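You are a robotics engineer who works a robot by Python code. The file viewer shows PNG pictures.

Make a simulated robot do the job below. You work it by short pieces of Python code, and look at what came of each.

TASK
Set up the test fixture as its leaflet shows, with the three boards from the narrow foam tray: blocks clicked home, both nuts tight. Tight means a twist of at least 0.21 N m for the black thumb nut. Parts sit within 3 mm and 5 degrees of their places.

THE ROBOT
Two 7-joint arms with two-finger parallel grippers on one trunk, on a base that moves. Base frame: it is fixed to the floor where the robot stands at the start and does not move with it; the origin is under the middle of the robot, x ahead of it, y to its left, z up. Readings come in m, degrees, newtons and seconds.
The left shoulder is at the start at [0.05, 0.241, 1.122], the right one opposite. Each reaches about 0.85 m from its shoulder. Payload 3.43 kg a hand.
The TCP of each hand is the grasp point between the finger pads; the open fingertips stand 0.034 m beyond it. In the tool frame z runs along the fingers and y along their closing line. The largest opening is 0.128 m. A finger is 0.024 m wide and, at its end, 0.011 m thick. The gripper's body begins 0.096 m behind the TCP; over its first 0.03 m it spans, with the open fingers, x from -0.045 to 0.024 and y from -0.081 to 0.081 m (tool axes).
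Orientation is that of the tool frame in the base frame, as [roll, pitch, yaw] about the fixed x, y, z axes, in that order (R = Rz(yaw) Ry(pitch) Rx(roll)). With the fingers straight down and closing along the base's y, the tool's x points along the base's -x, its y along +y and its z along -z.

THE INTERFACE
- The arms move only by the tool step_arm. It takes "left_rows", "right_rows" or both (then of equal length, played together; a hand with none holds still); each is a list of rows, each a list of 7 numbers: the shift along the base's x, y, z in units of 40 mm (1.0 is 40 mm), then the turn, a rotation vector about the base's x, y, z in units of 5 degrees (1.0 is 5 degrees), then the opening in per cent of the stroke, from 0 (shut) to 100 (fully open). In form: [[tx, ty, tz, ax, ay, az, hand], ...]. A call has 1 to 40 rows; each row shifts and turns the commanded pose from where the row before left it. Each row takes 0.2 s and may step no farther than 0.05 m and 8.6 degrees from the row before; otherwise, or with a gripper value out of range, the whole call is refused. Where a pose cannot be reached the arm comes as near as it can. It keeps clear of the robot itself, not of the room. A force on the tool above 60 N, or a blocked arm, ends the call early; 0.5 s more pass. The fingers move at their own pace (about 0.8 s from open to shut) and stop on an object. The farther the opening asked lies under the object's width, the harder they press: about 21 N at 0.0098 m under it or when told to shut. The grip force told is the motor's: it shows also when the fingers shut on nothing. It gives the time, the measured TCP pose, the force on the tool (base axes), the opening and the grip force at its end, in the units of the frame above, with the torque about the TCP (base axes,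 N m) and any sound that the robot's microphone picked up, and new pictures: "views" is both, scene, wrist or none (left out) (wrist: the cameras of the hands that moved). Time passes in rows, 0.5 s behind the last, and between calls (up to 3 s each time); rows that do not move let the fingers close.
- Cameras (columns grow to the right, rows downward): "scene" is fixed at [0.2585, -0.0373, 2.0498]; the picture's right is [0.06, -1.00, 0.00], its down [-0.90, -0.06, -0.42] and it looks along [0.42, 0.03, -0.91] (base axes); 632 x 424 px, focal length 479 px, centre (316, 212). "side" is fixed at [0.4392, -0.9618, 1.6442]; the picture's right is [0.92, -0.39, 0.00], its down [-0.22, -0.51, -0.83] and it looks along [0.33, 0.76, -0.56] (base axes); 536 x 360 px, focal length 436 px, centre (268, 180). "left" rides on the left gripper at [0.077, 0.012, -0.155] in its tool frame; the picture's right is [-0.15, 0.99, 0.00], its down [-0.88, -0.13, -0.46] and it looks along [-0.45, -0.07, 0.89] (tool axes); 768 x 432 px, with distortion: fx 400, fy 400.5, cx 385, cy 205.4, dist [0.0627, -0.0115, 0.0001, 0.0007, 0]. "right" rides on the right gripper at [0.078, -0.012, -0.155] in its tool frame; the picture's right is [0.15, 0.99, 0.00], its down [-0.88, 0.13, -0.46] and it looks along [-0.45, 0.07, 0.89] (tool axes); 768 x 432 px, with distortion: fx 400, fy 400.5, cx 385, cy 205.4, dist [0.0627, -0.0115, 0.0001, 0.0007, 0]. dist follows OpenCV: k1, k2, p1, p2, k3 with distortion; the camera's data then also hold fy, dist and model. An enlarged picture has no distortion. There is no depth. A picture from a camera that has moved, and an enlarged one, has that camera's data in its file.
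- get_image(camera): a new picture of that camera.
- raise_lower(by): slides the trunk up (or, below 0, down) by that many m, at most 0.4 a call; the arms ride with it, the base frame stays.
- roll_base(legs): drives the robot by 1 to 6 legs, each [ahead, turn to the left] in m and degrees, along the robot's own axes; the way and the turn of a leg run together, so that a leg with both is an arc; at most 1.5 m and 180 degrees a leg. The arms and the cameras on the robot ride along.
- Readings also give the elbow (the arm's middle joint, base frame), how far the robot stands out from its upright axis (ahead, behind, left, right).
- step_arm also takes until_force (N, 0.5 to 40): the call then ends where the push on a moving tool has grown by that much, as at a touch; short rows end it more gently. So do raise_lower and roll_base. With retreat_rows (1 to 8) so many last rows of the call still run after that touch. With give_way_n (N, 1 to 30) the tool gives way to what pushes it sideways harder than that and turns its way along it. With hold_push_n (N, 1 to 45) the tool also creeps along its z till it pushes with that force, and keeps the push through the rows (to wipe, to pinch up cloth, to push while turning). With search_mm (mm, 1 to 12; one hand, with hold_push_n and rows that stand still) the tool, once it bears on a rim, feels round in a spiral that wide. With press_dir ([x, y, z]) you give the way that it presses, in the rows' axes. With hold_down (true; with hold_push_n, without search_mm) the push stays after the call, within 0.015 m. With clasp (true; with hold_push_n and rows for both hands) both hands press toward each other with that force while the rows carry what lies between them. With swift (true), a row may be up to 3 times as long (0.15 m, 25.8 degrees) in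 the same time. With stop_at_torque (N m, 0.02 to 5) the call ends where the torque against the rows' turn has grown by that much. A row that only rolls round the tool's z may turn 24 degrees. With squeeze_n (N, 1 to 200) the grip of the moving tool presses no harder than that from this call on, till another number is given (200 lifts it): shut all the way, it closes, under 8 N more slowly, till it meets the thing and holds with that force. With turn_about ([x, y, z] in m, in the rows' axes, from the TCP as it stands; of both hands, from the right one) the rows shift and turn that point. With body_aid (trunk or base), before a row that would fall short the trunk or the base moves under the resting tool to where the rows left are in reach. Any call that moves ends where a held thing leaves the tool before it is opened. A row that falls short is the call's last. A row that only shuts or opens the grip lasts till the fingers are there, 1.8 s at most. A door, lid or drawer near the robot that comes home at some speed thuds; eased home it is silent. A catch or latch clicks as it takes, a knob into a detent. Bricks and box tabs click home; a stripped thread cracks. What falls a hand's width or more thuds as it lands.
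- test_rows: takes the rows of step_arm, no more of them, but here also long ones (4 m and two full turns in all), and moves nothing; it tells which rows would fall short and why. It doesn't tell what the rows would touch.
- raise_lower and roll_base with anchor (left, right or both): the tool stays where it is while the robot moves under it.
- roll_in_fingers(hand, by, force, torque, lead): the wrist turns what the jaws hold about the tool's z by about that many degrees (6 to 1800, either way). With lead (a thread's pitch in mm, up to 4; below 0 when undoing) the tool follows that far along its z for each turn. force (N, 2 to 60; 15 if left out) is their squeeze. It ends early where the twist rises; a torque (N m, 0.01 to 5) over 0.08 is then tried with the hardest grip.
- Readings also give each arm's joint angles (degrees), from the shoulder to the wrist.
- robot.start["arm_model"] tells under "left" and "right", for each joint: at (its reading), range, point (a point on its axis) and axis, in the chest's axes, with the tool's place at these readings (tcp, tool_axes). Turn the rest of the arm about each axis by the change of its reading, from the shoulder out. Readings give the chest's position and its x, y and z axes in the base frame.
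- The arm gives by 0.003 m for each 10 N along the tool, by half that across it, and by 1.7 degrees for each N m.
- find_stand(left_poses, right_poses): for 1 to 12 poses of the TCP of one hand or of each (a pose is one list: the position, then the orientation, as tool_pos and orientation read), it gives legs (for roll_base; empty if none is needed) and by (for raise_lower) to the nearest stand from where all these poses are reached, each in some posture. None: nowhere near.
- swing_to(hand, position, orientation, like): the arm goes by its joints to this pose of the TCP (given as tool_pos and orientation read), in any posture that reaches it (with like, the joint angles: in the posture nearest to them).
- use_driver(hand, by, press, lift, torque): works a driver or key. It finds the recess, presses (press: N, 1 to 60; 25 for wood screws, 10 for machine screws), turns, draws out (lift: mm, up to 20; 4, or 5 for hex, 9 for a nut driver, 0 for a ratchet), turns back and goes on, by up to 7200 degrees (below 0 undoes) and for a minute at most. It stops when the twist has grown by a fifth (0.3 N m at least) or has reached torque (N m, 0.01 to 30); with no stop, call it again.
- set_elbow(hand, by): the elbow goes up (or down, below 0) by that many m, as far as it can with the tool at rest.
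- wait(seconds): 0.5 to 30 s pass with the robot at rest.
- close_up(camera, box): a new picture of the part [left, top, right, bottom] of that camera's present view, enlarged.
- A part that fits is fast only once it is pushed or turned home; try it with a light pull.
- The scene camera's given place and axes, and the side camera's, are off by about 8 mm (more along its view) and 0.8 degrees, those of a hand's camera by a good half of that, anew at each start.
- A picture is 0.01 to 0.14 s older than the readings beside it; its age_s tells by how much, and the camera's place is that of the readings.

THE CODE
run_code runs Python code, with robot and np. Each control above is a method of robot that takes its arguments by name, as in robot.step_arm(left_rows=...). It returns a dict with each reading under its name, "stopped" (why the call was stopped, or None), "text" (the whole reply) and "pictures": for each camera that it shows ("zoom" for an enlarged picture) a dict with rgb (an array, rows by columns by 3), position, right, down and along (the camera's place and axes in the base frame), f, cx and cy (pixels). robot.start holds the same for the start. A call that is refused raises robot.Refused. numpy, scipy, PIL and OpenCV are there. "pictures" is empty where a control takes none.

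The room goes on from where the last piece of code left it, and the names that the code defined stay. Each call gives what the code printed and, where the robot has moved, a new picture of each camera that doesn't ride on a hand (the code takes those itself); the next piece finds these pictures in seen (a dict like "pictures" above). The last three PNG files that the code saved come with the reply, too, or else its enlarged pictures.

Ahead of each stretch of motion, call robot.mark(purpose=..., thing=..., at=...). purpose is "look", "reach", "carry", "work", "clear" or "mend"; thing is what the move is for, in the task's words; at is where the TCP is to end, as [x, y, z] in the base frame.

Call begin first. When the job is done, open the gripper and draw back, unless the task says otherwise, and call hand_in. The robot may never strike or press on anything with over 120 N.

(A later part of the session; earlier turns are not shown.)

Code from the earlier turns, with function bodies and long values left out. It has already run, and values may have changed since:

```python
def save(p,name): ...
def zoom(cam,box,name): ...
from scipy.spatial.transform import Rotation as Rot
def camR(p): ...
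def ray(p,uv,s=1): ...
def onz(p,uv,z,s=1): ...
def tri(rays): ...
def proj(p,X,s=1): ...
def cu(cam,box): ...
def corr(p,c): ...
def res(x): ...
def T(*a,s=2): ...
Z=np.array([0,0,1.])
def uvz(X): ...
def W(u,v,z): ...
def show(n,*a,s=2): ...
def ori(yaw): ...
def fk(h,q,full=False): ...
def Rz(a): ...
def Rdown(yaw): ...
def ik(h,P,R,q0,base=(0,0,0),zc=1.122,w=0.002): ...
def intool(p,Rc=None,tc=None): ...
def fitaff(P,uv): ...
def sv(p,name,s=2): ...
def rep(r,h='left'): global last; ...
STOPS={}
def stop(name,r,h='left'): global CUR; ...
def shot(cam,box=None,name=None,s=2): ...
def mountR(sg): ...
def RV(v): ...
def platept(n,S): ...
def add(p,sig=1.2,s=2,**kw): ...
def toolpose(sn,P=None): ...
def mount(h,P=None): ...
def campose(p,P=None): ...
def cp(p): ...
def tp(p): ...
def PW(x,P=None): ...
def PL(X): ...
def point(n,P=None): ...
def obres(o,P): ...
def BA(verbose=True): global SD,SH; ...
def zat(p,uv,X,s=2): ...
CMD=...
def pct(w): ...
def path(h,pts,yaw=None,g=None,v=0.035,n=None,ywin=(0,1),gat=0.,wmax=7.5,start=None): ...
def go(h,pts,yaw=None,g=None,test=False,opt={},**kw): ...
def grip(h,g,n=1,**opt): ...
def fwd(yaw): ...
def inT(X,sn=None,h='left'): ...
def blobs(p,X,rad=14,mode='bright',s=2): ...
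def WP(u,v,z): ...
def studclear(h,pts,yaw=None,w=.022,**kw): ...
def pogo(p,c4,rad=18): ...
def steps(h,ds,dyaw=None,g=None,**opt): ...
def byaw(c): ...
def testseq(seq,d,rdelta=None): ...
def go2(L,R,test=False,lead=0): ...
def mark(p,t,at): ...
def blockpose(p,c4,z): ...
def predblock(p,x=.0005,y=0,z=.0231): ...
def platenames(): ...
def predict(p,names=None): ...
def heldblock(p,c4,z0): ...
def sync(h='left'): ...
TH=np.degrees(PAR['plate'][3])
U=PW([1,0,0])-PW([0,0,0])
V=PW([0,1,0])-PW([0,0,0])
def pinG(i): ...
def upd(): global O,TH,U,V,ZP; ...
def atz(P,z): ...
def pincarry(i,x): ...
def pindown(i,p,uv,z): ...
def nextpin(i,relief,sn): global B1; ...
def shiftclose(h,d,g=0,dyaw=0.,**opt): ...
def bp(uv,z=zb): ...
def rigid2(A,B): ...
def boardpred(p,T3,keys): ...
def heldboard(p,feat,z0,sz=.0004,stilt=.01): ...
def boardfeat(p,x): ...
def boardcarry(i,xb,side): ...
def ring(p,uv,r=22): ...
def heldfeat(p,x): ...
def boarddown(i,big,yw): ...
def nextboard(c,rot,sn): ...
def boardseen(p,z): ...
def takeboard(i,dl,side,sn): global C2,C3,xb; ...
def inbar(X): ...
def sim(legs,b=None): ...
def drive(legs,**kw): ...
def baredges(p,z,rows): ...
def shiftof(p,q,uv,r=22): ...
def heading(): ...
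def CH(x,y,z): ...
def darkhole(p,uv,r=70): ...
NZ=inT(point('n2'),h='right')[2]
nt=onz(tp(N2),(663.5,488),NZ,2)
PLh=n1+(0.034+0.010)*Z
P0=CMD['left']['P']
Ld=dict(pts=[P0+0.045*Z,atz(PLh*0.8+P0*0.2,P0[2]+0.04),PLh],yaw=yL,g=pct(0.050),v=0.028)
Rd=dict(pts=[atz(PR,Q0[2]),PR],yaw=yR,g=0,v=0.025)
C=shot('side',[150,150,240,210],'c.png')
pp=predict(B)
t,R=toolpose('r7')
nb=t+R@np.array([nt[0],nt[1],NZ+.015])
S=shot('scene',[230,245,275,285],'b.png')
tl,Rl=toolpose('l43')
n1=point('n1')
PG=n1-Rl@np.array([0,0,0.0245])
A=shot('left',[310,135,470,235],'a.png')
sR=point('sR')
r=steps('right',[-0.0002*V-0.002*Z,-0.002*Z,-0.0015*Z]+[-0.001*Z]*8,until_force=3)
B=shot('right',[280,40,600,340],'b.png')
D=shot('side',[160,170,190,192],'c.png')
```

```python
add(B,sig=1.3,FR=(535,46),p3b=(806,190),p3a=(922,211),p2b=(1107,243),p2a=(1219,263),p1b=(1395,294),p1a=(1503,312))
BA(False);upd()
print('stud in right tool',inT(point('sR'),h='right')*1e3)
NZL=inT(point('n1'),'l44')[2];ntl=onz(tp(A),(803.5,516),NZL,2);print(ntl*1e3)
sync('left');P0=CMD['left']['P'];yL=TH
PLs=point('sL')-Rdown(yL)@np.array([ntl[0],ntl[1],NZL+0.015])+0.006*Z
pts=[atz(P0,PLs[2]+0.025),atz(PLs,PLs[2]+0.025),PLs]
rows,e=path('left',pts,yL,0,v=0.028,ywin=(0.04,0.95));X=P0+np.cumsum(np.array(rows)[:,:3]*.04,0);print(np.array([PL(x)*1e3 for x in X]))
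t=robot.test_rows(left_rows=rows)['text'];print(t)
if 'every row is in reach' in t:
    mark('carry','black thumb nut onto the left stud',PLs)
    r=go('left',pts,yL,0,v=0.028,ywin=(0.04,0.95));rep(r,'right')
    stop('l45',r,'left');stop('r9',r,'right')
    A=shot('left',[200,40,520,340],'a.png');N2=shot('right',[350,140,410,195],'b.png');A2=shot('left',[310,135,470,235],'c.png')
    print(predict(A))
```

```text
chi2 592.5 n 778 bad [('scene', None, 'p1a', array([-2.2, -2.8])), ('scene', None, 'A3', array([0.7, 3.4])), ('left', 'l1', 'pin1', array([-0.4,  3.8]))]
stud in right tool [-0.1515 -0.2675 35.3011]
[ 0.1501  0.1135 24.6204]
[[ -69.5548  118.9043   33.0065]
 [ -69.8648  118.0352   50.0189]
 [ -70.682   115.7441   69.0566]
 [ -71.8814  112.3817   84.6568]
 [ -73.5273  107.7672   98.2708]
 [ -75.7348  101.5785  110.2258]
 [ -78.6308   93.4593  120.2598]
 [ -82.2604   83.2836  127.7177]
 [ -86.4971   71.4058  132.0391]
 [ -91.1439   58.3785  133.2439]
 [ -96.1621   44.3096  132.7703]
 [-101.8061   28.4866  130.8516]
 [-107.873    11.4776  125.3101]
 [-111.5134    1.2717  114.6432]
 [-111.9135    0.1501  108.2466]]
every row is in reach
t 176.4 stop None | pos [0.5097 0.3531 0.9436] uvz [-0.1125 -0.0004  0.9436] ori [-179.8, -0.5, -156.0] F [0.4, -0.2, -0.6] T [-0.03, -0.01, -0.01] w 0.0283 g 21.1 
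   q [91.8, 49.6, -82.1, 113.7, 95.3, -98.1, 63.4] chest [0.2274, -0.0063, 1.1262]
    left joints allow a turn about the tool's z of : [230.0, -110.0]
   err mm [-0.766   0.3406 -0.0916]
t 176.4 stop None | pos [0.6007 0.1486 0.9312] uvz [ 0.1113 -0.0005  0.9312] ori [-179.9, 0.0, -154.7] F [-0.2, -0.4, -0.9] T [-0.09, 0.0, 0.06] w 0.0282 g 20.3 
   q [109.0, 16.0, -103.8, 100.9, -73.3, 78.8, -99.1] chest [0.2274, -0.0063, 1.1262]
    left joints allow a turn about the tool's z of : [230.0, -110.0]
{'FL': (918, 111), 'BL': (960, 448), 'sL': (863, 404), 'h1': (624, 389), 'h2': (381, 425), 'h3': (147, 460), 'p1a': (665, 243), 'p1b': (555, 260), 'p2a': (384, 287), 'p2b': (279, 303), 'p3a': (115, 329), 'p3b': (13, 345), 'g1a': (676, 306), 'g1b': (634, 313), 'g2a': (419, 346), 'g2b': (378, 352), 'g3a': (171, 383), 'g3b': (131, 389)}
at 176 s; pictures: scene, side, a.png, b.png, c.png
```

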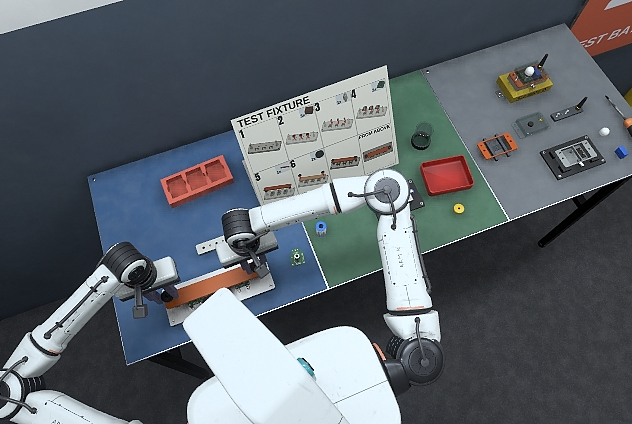

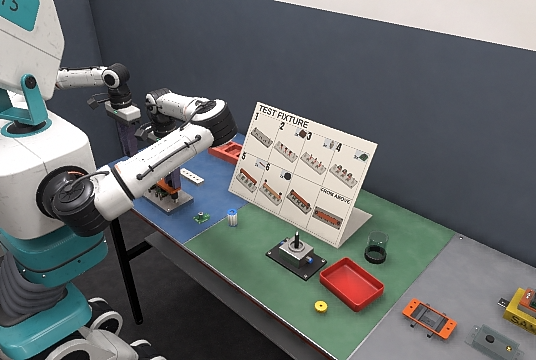

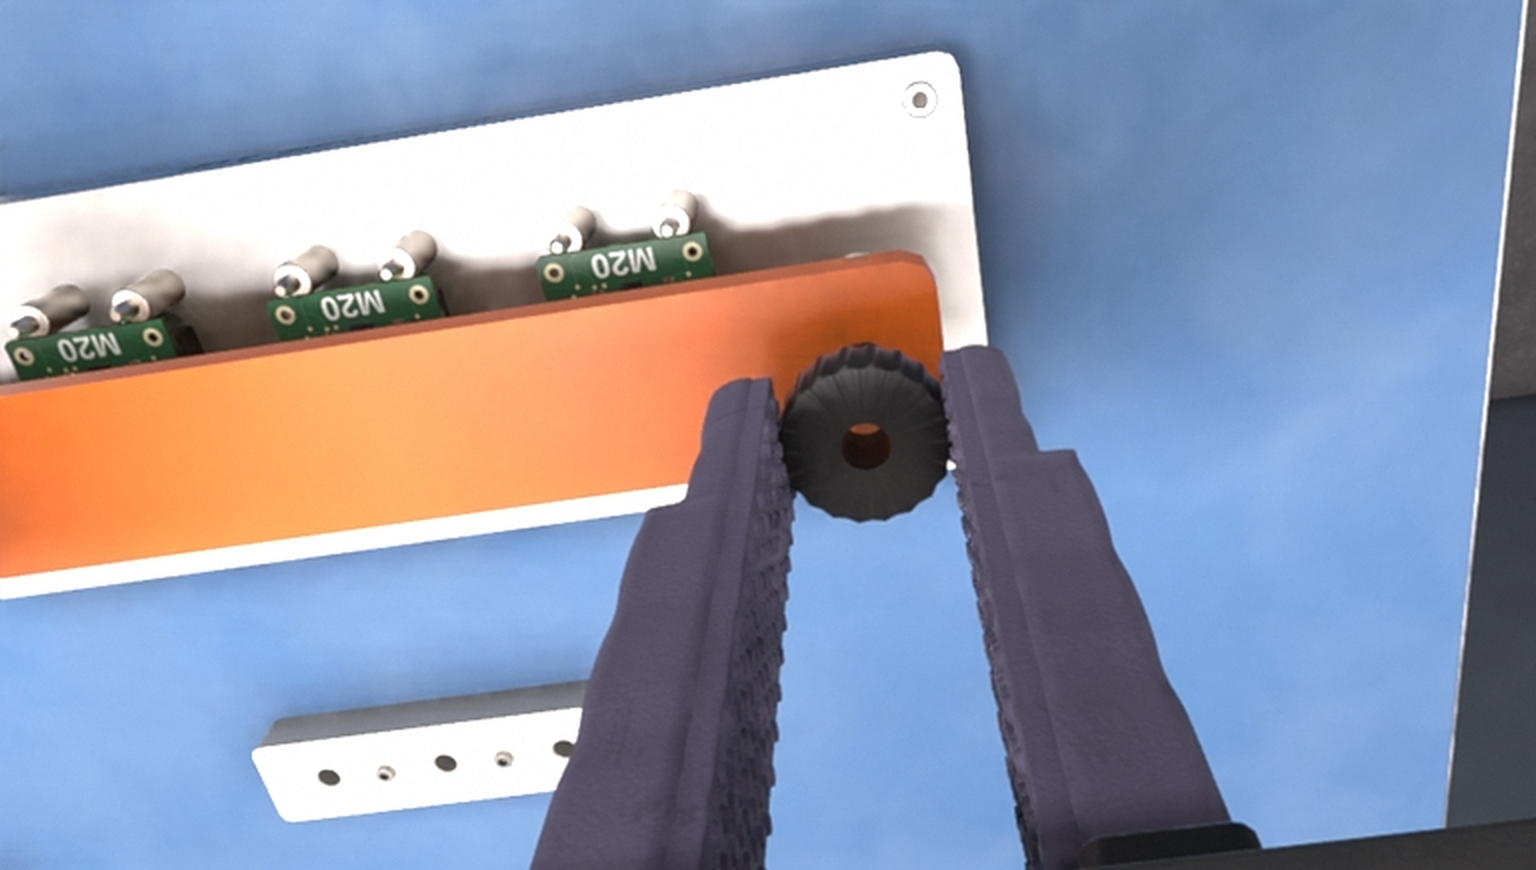

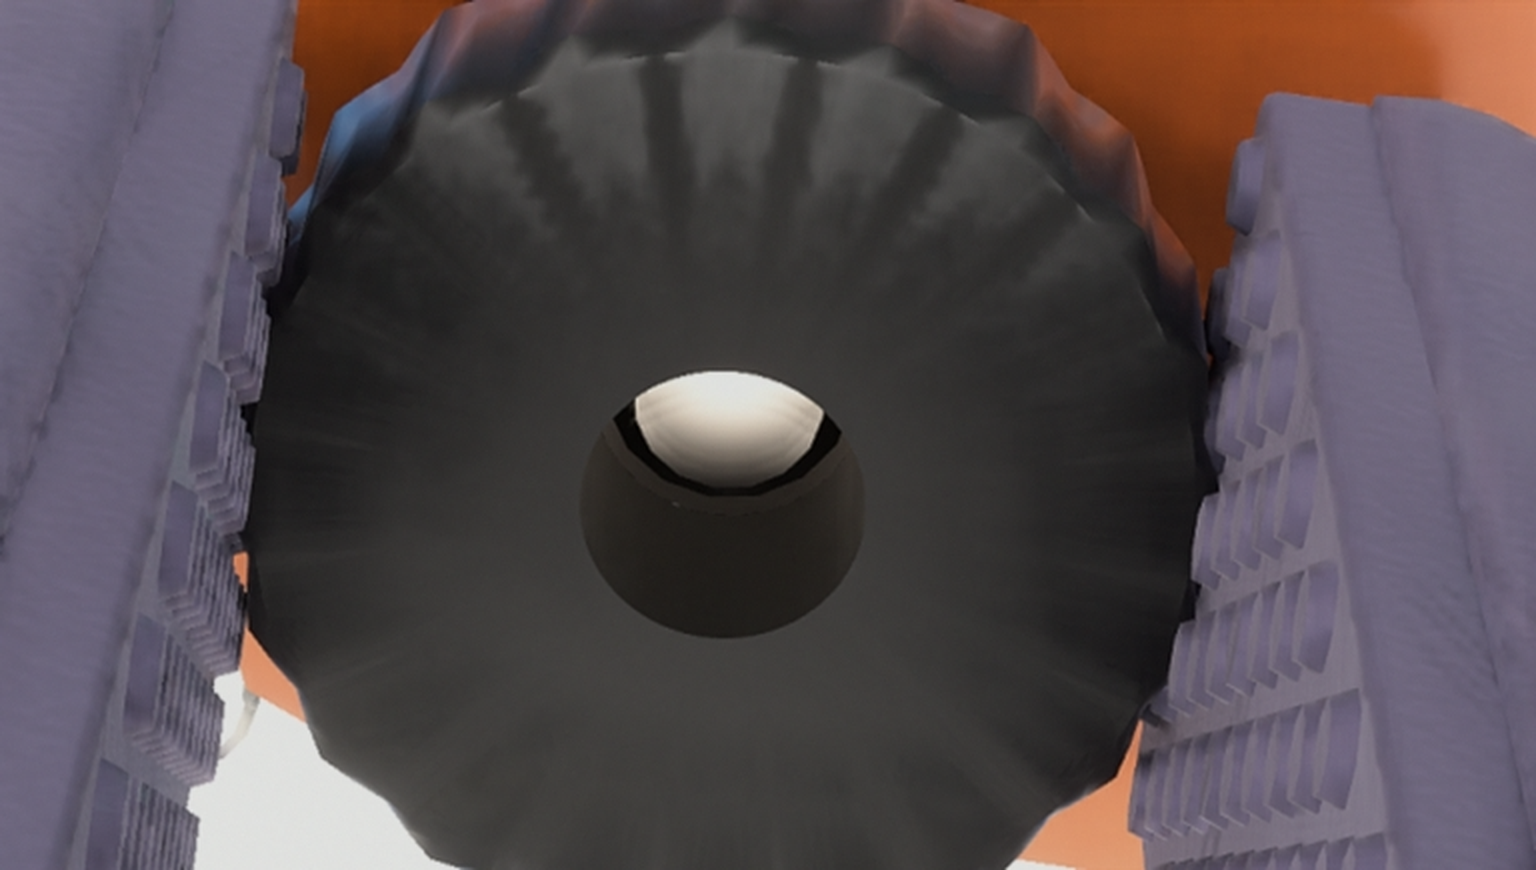

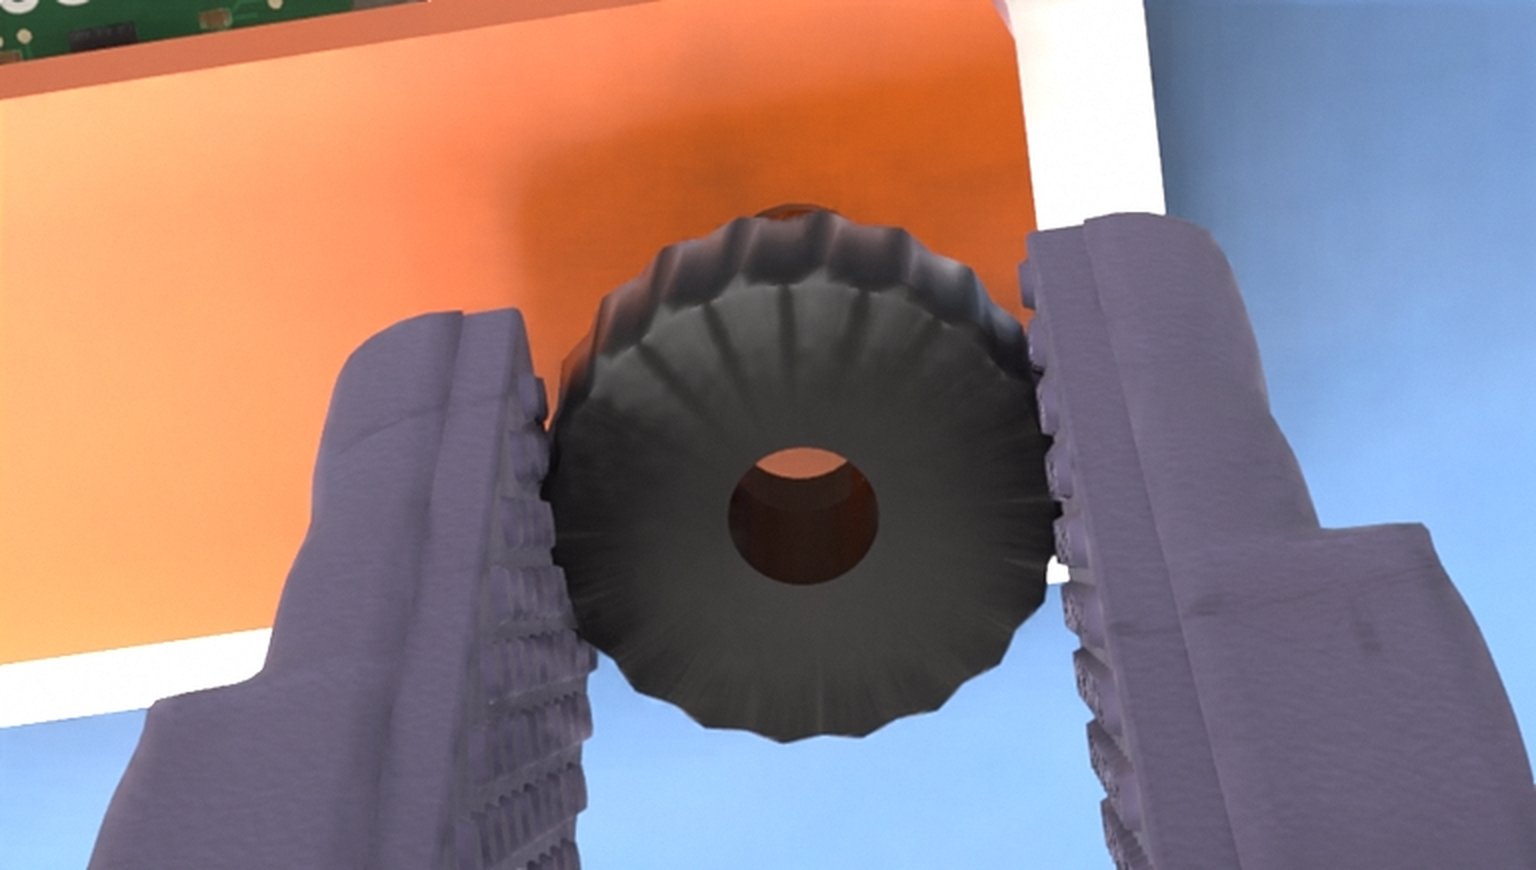

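```python
add(A,sig=1.3,FL=(920,100),p1a=(667,231),p1b=(557,248),p2a=(386,274),p2b=(281,290),p3a=(118,316),p3b=(16,331))
def turn(h,deg,step=20.,dz=0.,g=None,**opt):
    n=int(np.ceil(abs(deg)/step))+1;w=np.ones(n);w[0]=w[-1]=.5;w/=w.sum()
    g=CMD[h]['g'] if g is None else g
    rows=[[0,0,float(dz*k/.04),0,0,float(-deg*k/5),g] for k in w]
    r=robot.step_arm(**{h+'_rows':rows},**opt);rep(r,h);CMD[h]['yaw']-=deg;CMD[h]['g']=g
    return r
mark('work','black thumb nut on the right stud',point('sR')+0.029*Z)
r=turn('right',180,step=18,hold_push_n=4,stop_at_torque=0.2)
stop('r10',r,'right')
N2=shot('right',[310,110,470,220],'a.png');D=shot('side',[160,170,190,192],'b.png')
```

```text
t 179.0 stop None | pos [0.603  0.1478 0.9305] uvz [0.113  0.0013 0.9305] ori [-180.0, -0.2, 25.2] F [2.8, -0.4, 4.1] T [0.01, -0.13, 0.02] w 0.0282 g 20.4 
   q [122.0, 11.0, -118.7, 100.9, -60.5, 65.7, 75.3] chest [0.2275, -0.0065, 1.1262]
    right joints allow a turn about the tool's z of : [120.0, -250.0]
at 179 s; pictures: scene, side, a.png, b.png
```

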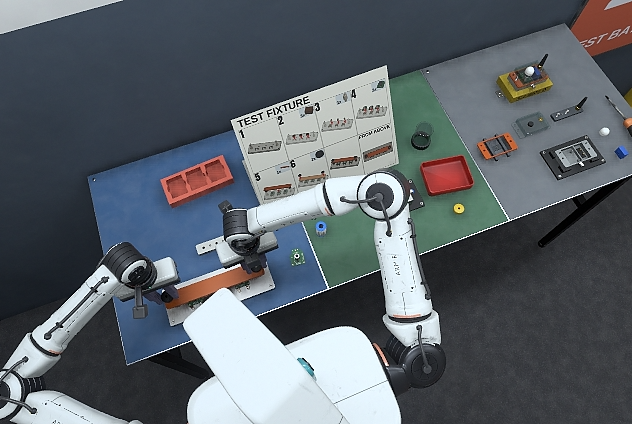

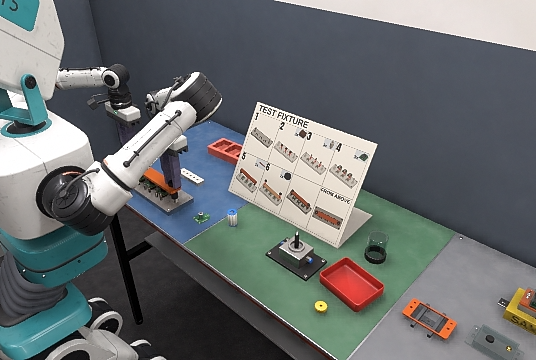

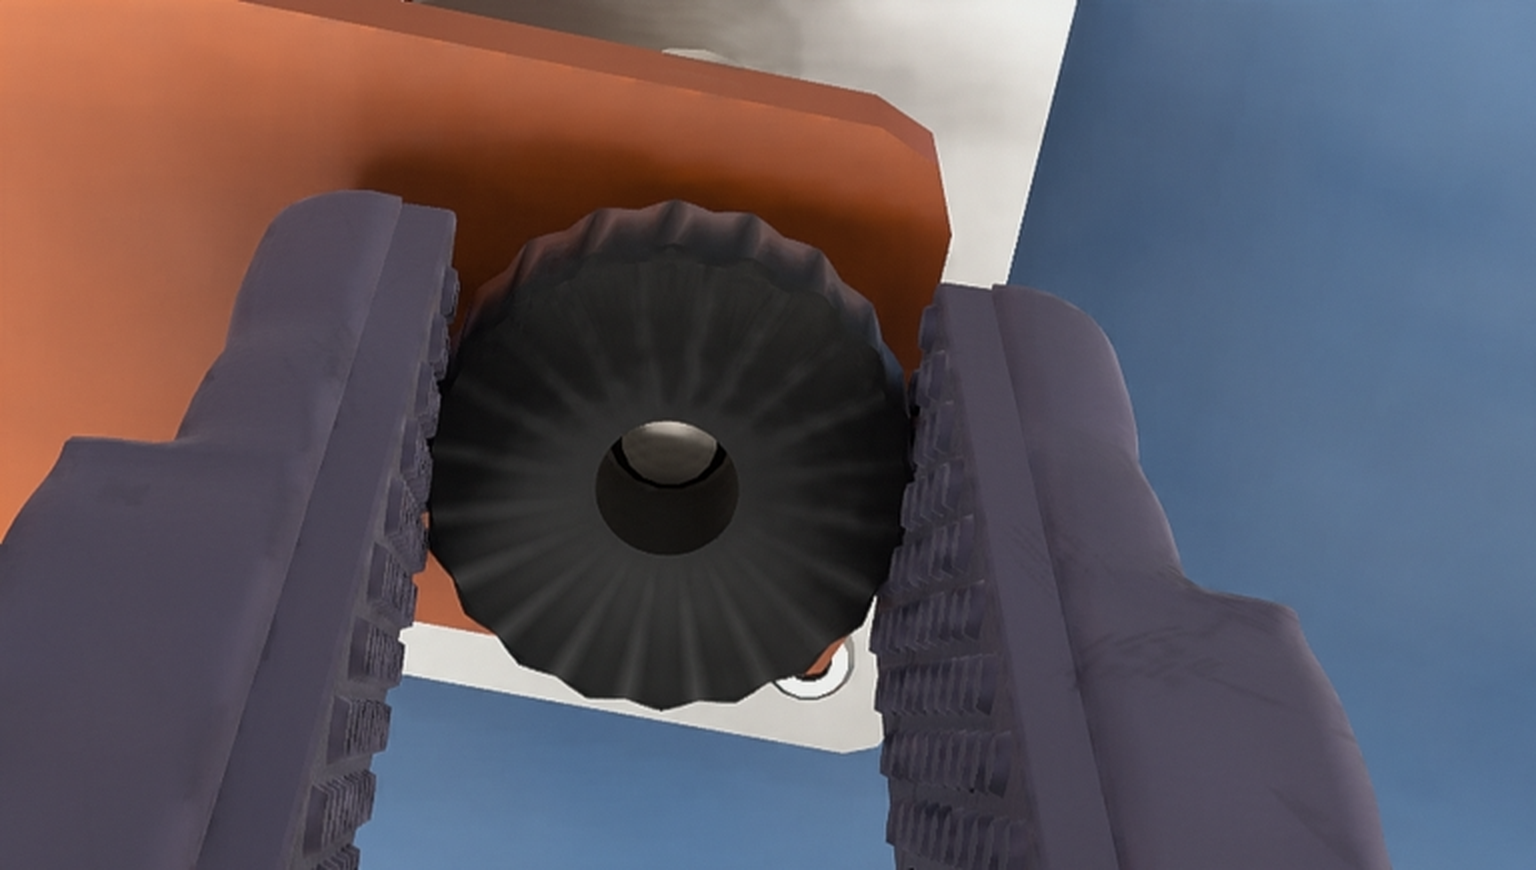

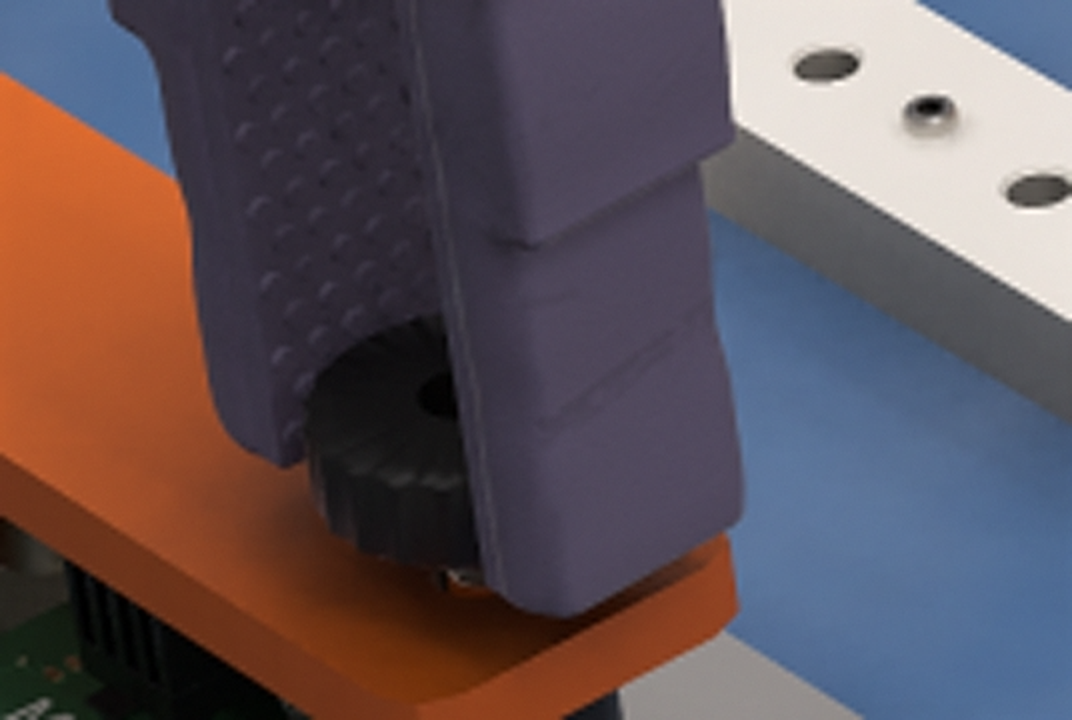

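```python
r=robot.roll_in_fingers(hand='right',by=1800,force=15,torque=0.3,lead=1.25);rep(r,'right')
print(r['text'])
stop('r11',r,'right')
N2=shot('right',[310,110,470,220],'a.png');D=shot('side',[160,170,190,192],'b.png')
```

```text
t 239.8 stop the twist at the wrist rose to the torque asked for | pos [0.601  0.1475 0.9293] uvz [ 0.1124 -0.0007  0.9293] ori [179.9, 0.0, 64.9] F [0.2, -0.1, 0.7] T [0.01, 0.02, 0.0] w 0.0447 g 0.0 
   q [107.2, 16.3, -102.2, 100.9, -75.1, 80.1, 41.8] chest [0.2274, -0.0064, 1.1262]
    left_mean force : [0.34, -0.3, -0.36]
    right_mean force : [0.17, 0.24, 0.36]
    fingers rolled : 1280.0
    strokes : 10
t: 239.8
left_tool_pos: [0.51, 0.3533, 0.9436]
left_orientation: [-179.9, -0.5, -156.0]
left_force: [-0.4, 0.3, 0.0]
left_mean force: [0.34, -0.3, -0.36]
left_ft_torque: [0.0, 0.0, 0.0]
left_width: 0.0283
left_grasp_force: 21.3
left_joint angles: [91.8, 49.6, -82.1, 113.6, 95.3, -98.1, 63.3]
left_elbow: [0.2724, 0.528, 1.1356]
right_tool_pos: [0.601, 0.1475, 0.9293]
right_orientation: [179.9, 0.0, 64.9]
right_force: [0.2, -0.1, 0.7]
right_mean force: [0.17, 0.24, 0.36]
right_ft_torque: [0.01, 0.02, 0.0]
right_width: 0.0447
right_grasp_force: 0.0
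right_joint angles: [107.2, 16.3, -102.2, 100.9, -75.1, 80.1, 41.8]
right_elbow: [0.6652, -0.1422, 1.2128]
trunk travel left (down, up): [-0.298, 0.103]
robot x, y, heading: [0.2281, -0.0072, 24.9]
stands out: [0.478, 0.28, 0.527, 0.365]
chest position: [0.2274, -0.0064, 1.1262]
chest axes: [[0.9046, 0.4262, 0.0], [-0.4262, 0.9046, 0.0], [0.0, 0.0, 1.0]]
fingers rolled: 1280.0
strokes: 10
stopped: the twist at the wrist rose to the torque asked for
at 240 s; pictures: scene, side, a.png, b.png
```

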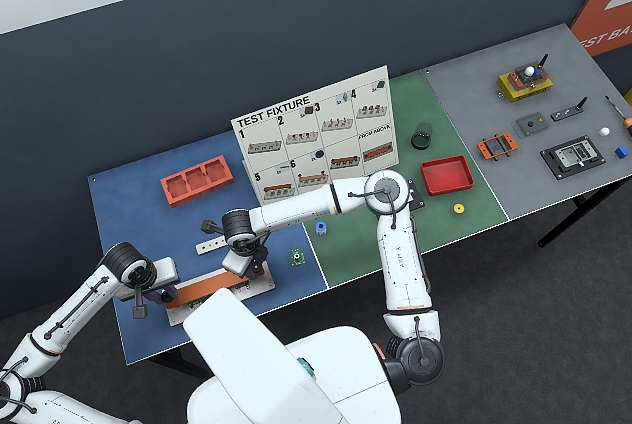

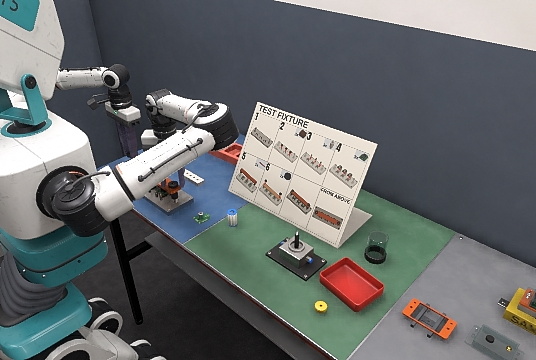

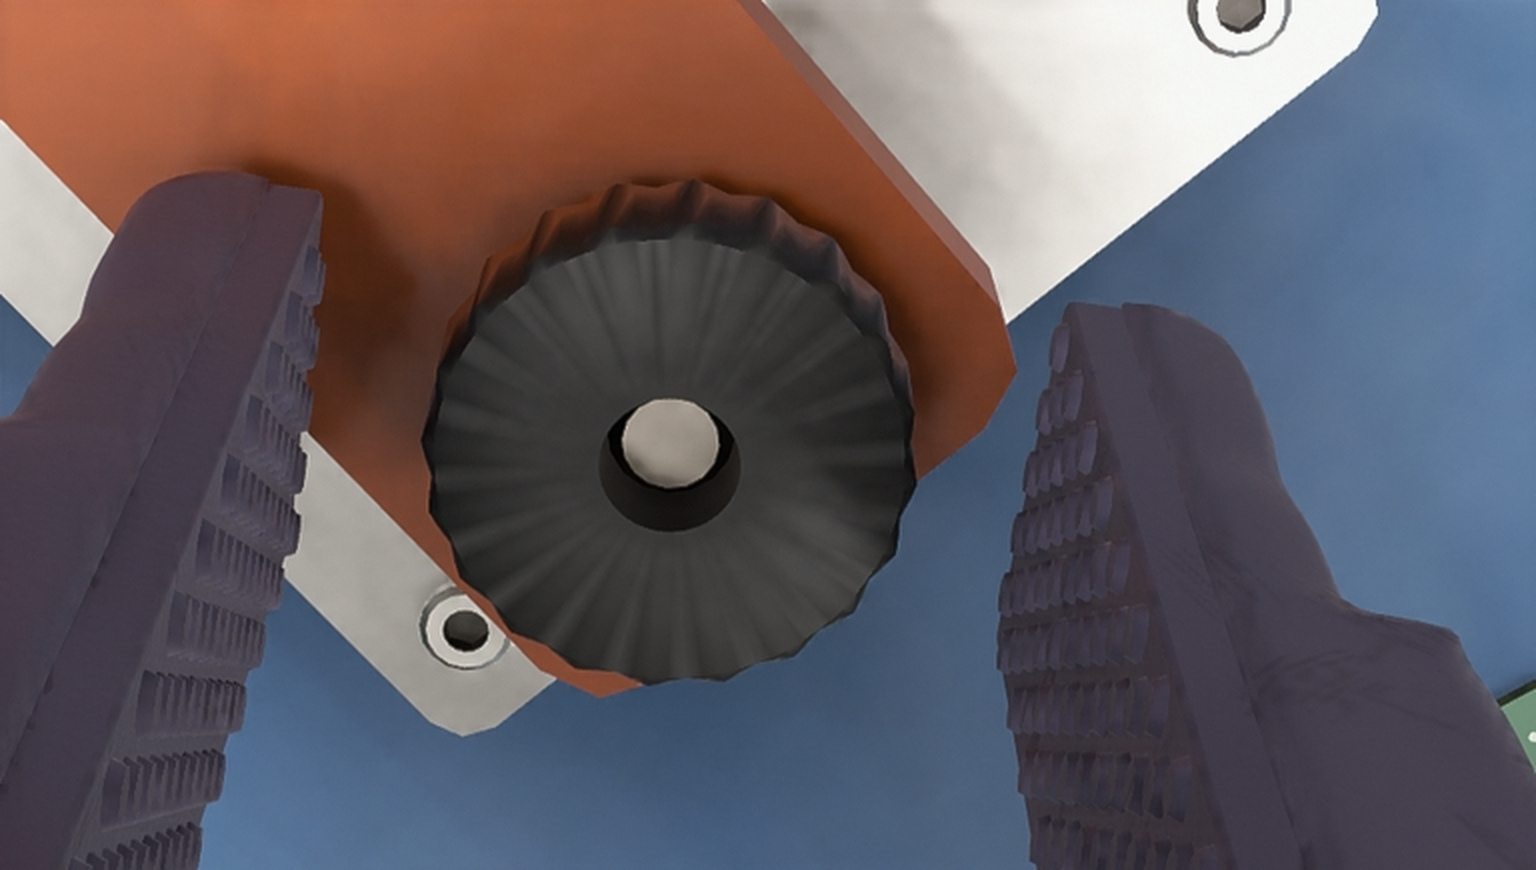

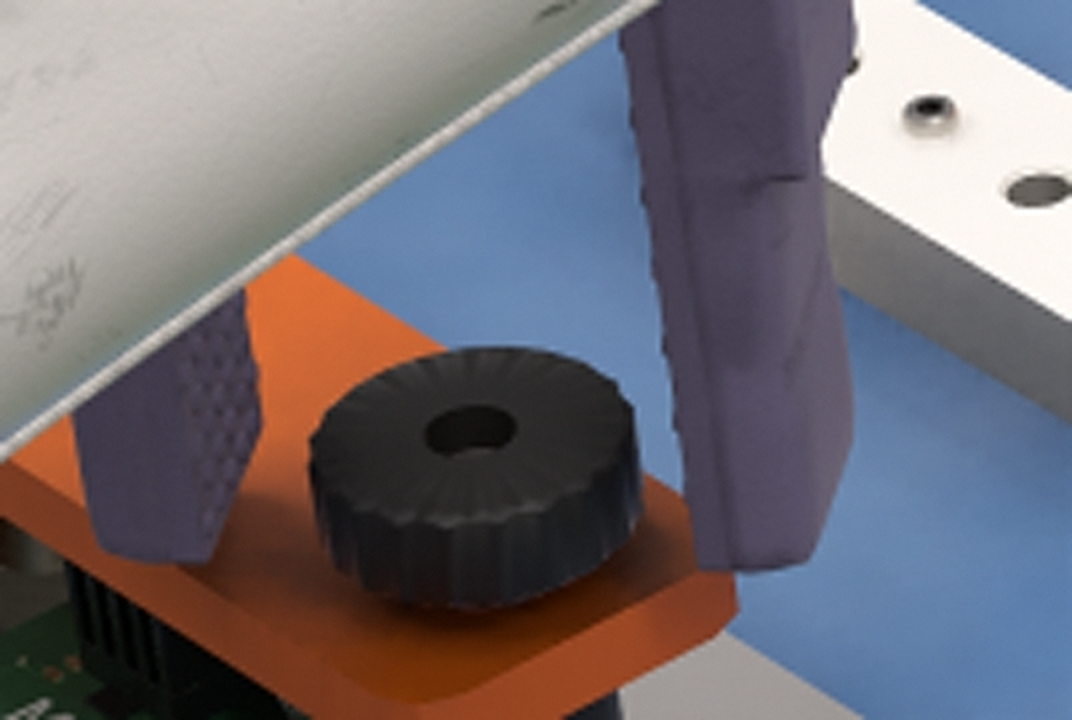

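```python
CMD['right']=dict(P=np.array(r['right_tool_pos']),yaw=-115.1,g=pct(0.0447))
Q0=CMD['right']['P'];QE=WP(0.27,-0.09,1.03)
pts=[Q0+0.08*Z,QE]
rows,e=path('right',pts,v=0.035);t=robot.test_rows(right_rows=rows)['text'];print(t)
assert 'every row is in reach' in t
mark('clear','black thumb nut on the right stud',QE)
r=go('right',pts,v=0.035);rep(r,'left')
stop('r12',r,'right');stop('l46',r,'left')
A=shot('left',[200,40,520,340],'a.png');print(predict(A))
D=shot('side',[112,143,148,168],'b.png');S=shot('scene',[145,278,195,312],'c.png')
```

```text
every row is in reach
t 242.1 stop None | pos [ 0.5831 -0.0322  1.0304] uvz [ 0.2693 -0.0902  1.0304] ori [179.8, -0.1, 65.0] F [-0.4, 0.4, 0.8] T [0.03, -0.01, 0.01] w 0.0447 g 0.0 
   q [121.0, 49.6, -93.1, 128.1, -61.6, 93.9, 39.1] chest [0.2273, -0.0064, 1.1263]
    right joints allow a turn about the tool's z of : [160.0, -220.0]
   err mm [-0.4288  0.588   0.4   ]
t 242.1 stop None | pos [0.5099 0.3534 0.9436] uvz [-0.1127 -0.0001  0.9436] ori [-179.9, -0.5, -156.0] F [0.1, 0.5, 0.6] T [-0.03, 0.0, -0.01] w 0.0283 g 20.6 
   q [91.8, 49.6, -82.2, 113.6, 95.3, -98.1, 63.3] chest [0.2273, -0.0064, 1.1263]
    right joints allow a turn about the tool's z of : [160.0, -220.0]
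{'FL': (916, 110), 'BL': (958, 447), 'sL': (861, 403), 'h1': (622, 389), 'h2': (379, 425), 'h3': (144, 459), 'p1a': (663, 242), 'p1b': (553, 259), 'p2a': (382, 286), 'p2b': (276, 303), 'p3a': (112, 328), 'p3b': (10, 344), 'g1a': (674, 306), 'g1b': (632, 312), 'g2a': (417, 345), 'g2b': (376, 351), 'g3a': (168, 383), 'g3b': (129, 389)}
at 242 s; pictures: scene, side, a.png, b.png, c.png
```

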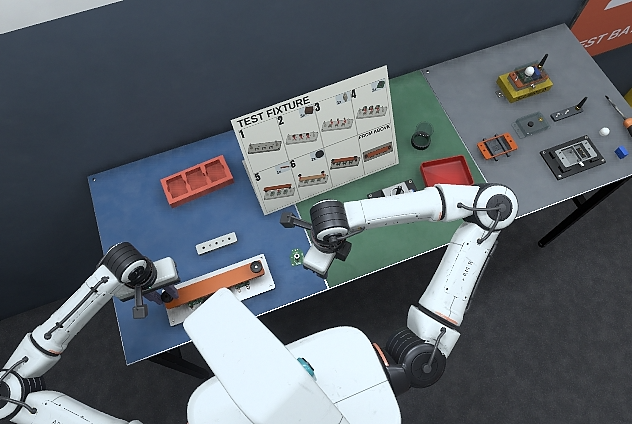

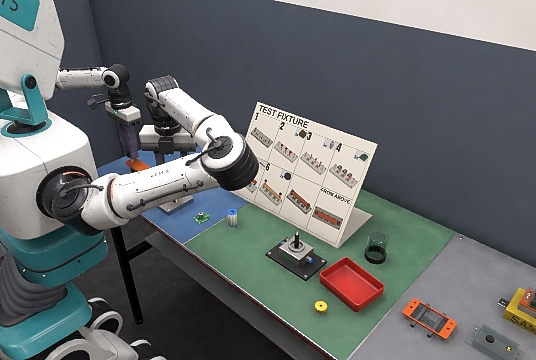

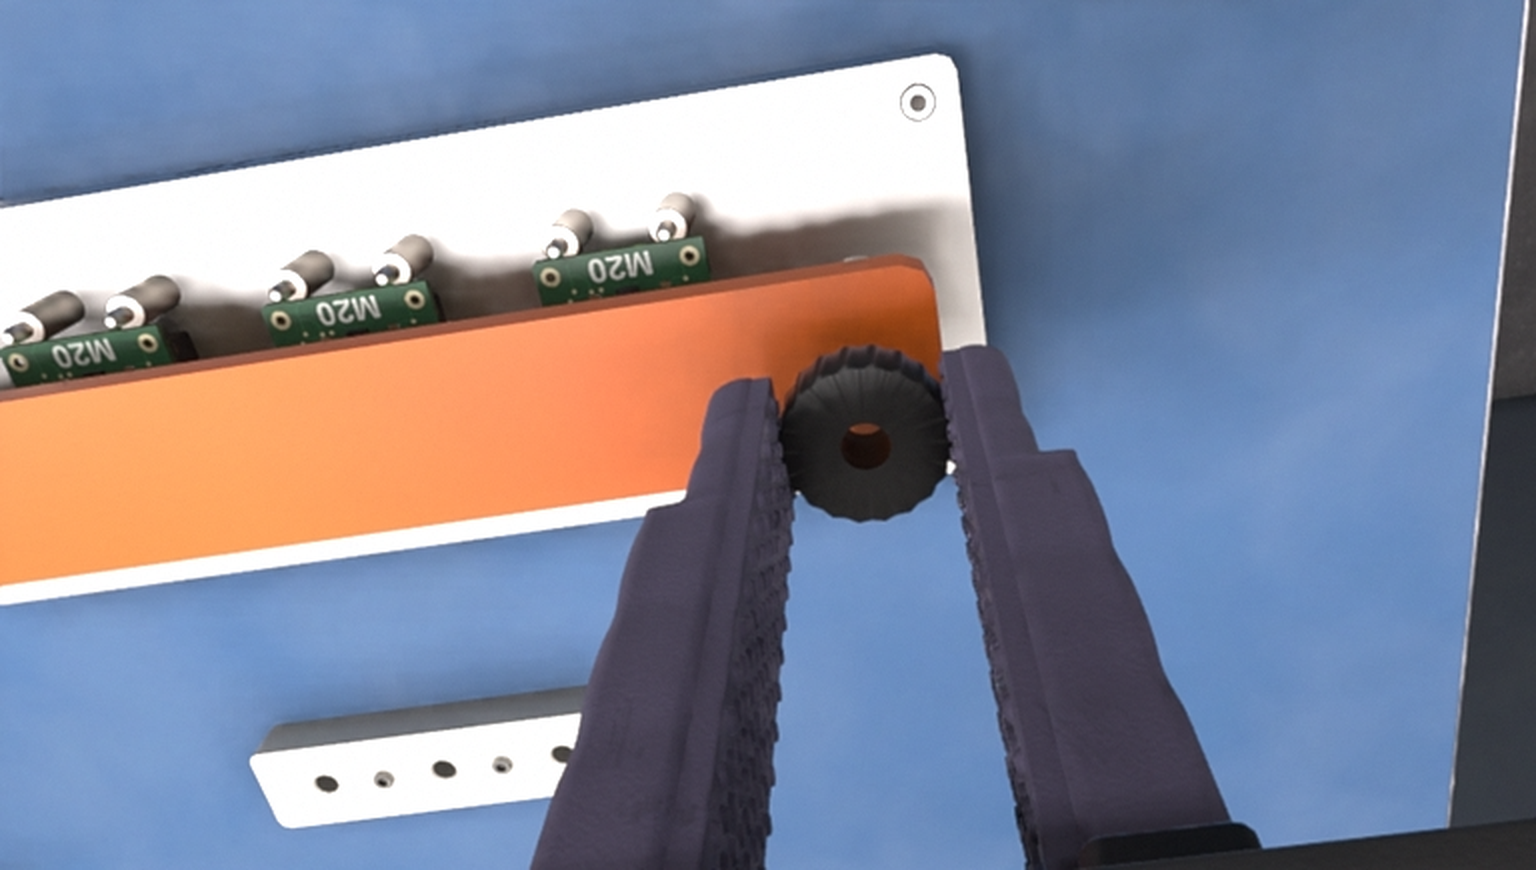

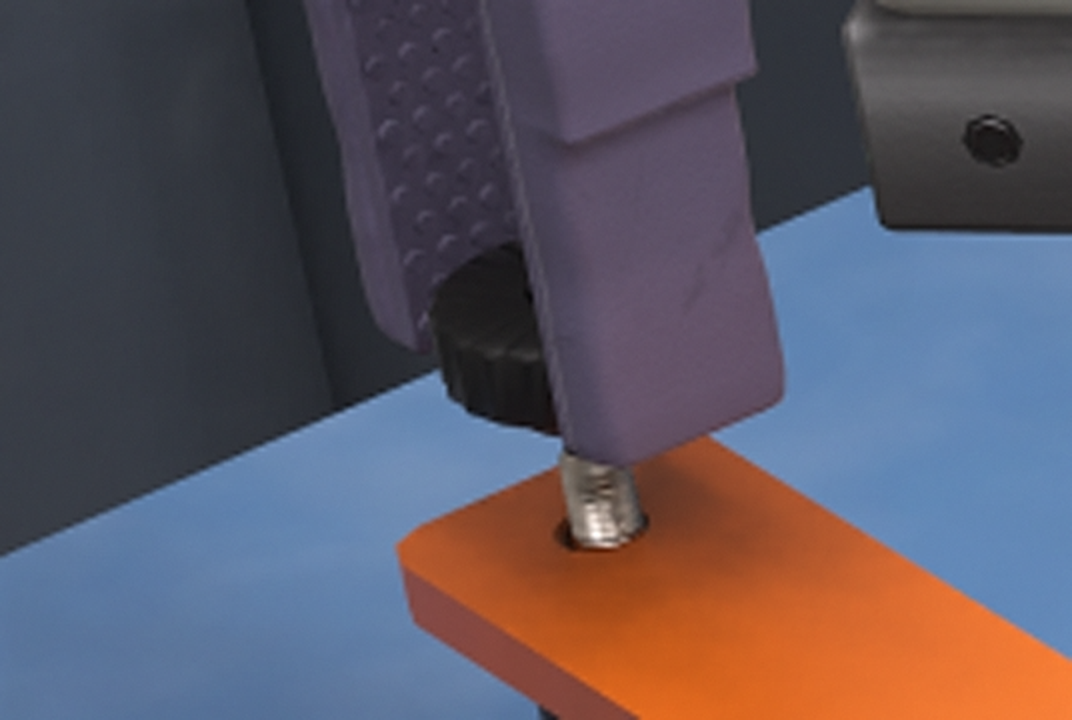

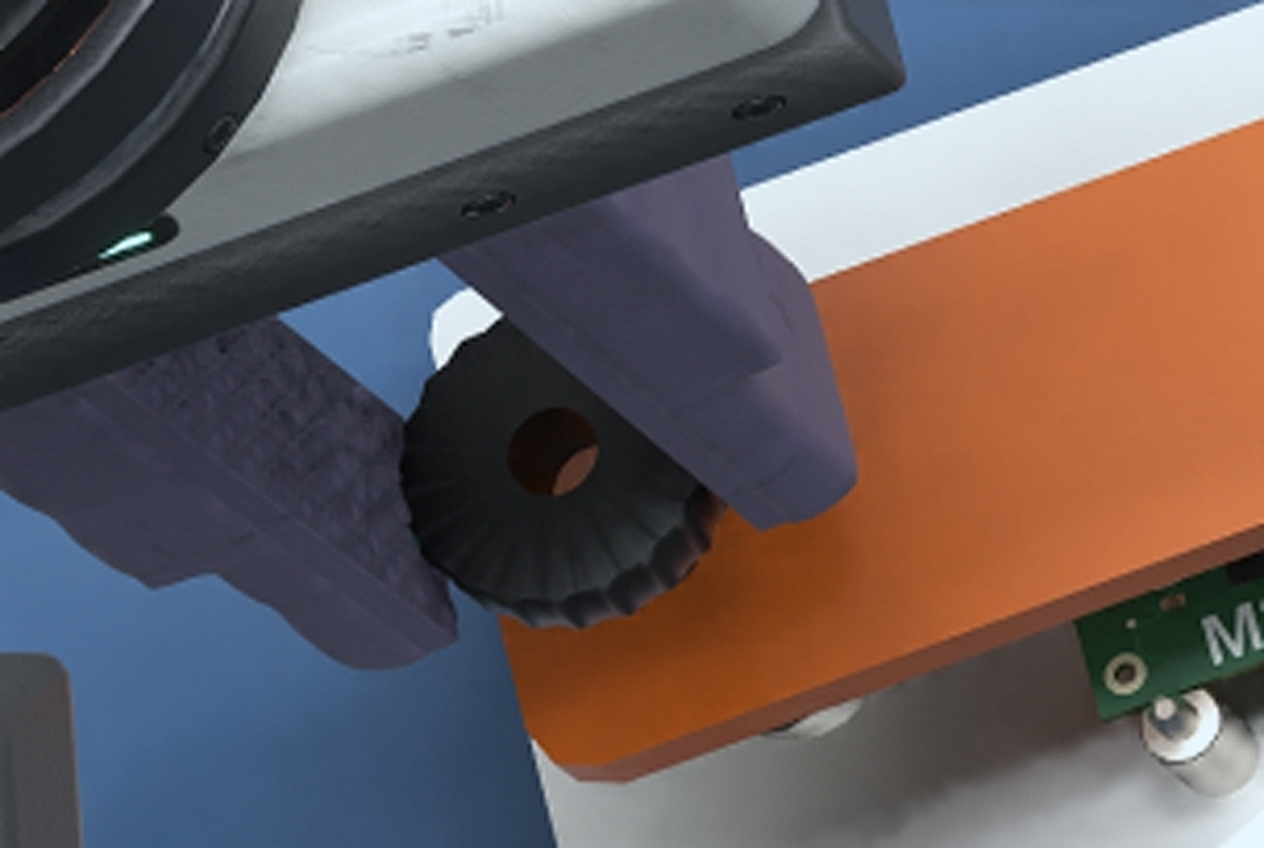

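```python
add(A,sig=1.3,FL=(918,103),p1a=(664,235),p1b=(553,252),p2a=(382,279),p2b=(276,296),p3a=(111,322),p3b=(9,338))
BA(False);upd()
t,R=toolpose('l46');nh=t+R@ntl;nb=t+R@(ntl+[0,0,.015])
print('nut top',PL(nh)*1e3,'bottom',PL(nb)*1e3,'tcp',PL(t)*1e3,R[:,2]@U,R[:,2]@V)
print(proj(cp(D),nh,2),proj(cp(S),nh,2))
print('scene says',PL(onz(cp(S),(553,451),nh[2],2))*1e3,'tri',T((cp(S),(553,451)),(cp(D),(557,289))) )
```

```text
chi2 632.0 n 806 bad [('scene', None, 'p1a', array([-2.1, -2.8])), ('scene', None, 'A3', array([0.8, 3.4])), ('left', 'l1', 'pin1', array([-0.3,  3.9]))]
nut top [-112.386     0.6812   83.6154] bottom [-112.3583    0.57     68.6159] tcp [-112.3181    1.0138  108.2342] 0.001849312995810544 -0.007413568007750413
[[560.1788 286.1488]] [[550.4792 452.5513]]
scene says [-112.1205    0.7427   83.6154] tri (array([0.5101, 0.3536, 0.9162]), array([0.0014, 0.0014]))
at 242 s; pictures: none, as the robot has not moved
```

```python
sync('left')
mark('carry','black thumb nut onto the left stud',point('sL')+0.033*Z)
r=steps('left',[0.0003*U-0.0006*V-0.002*Z,-0.002*Z]+[-0.0015*Z]*6,until_force=3)
stop('l47',r,'left')
A2=shot('left',[310,135,470,235],'a.png');D=shot('side',[112,143,148,168],'b.png')
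```

```text
t 244.2 stop stopped in row 8 (left hand): the force on the tool changed by as much as was asked; the commanded pose now lies on the row's line, as far along as the tool got | pos [0.5108 0.3539 0.9318] uvz [-0.1128  0.001   0.9318] ori [-179.9, -0.5, -156.0] F [0.1, -0.1, -0.8] T [0.03, 0.06, 0.03] w 0.0283 g 21.5 
   q [90.5, 49.8, -82.7, 114.1, 93.9, -97.0, 63.4] chest [0.2274, -0.0064, 1.1263]
    left joints allow a turn about the tool's z of : [230.0, -110.0]
    stopped in row 8 (left hand) : the force on the tool changed by as much as was asked; the commanded pose now lies on the row's line, as far along as the tool got
   err mm [0.2218 0.99   0.    ]
at 244 s; pictures: scene, side, a.png, b.png
```

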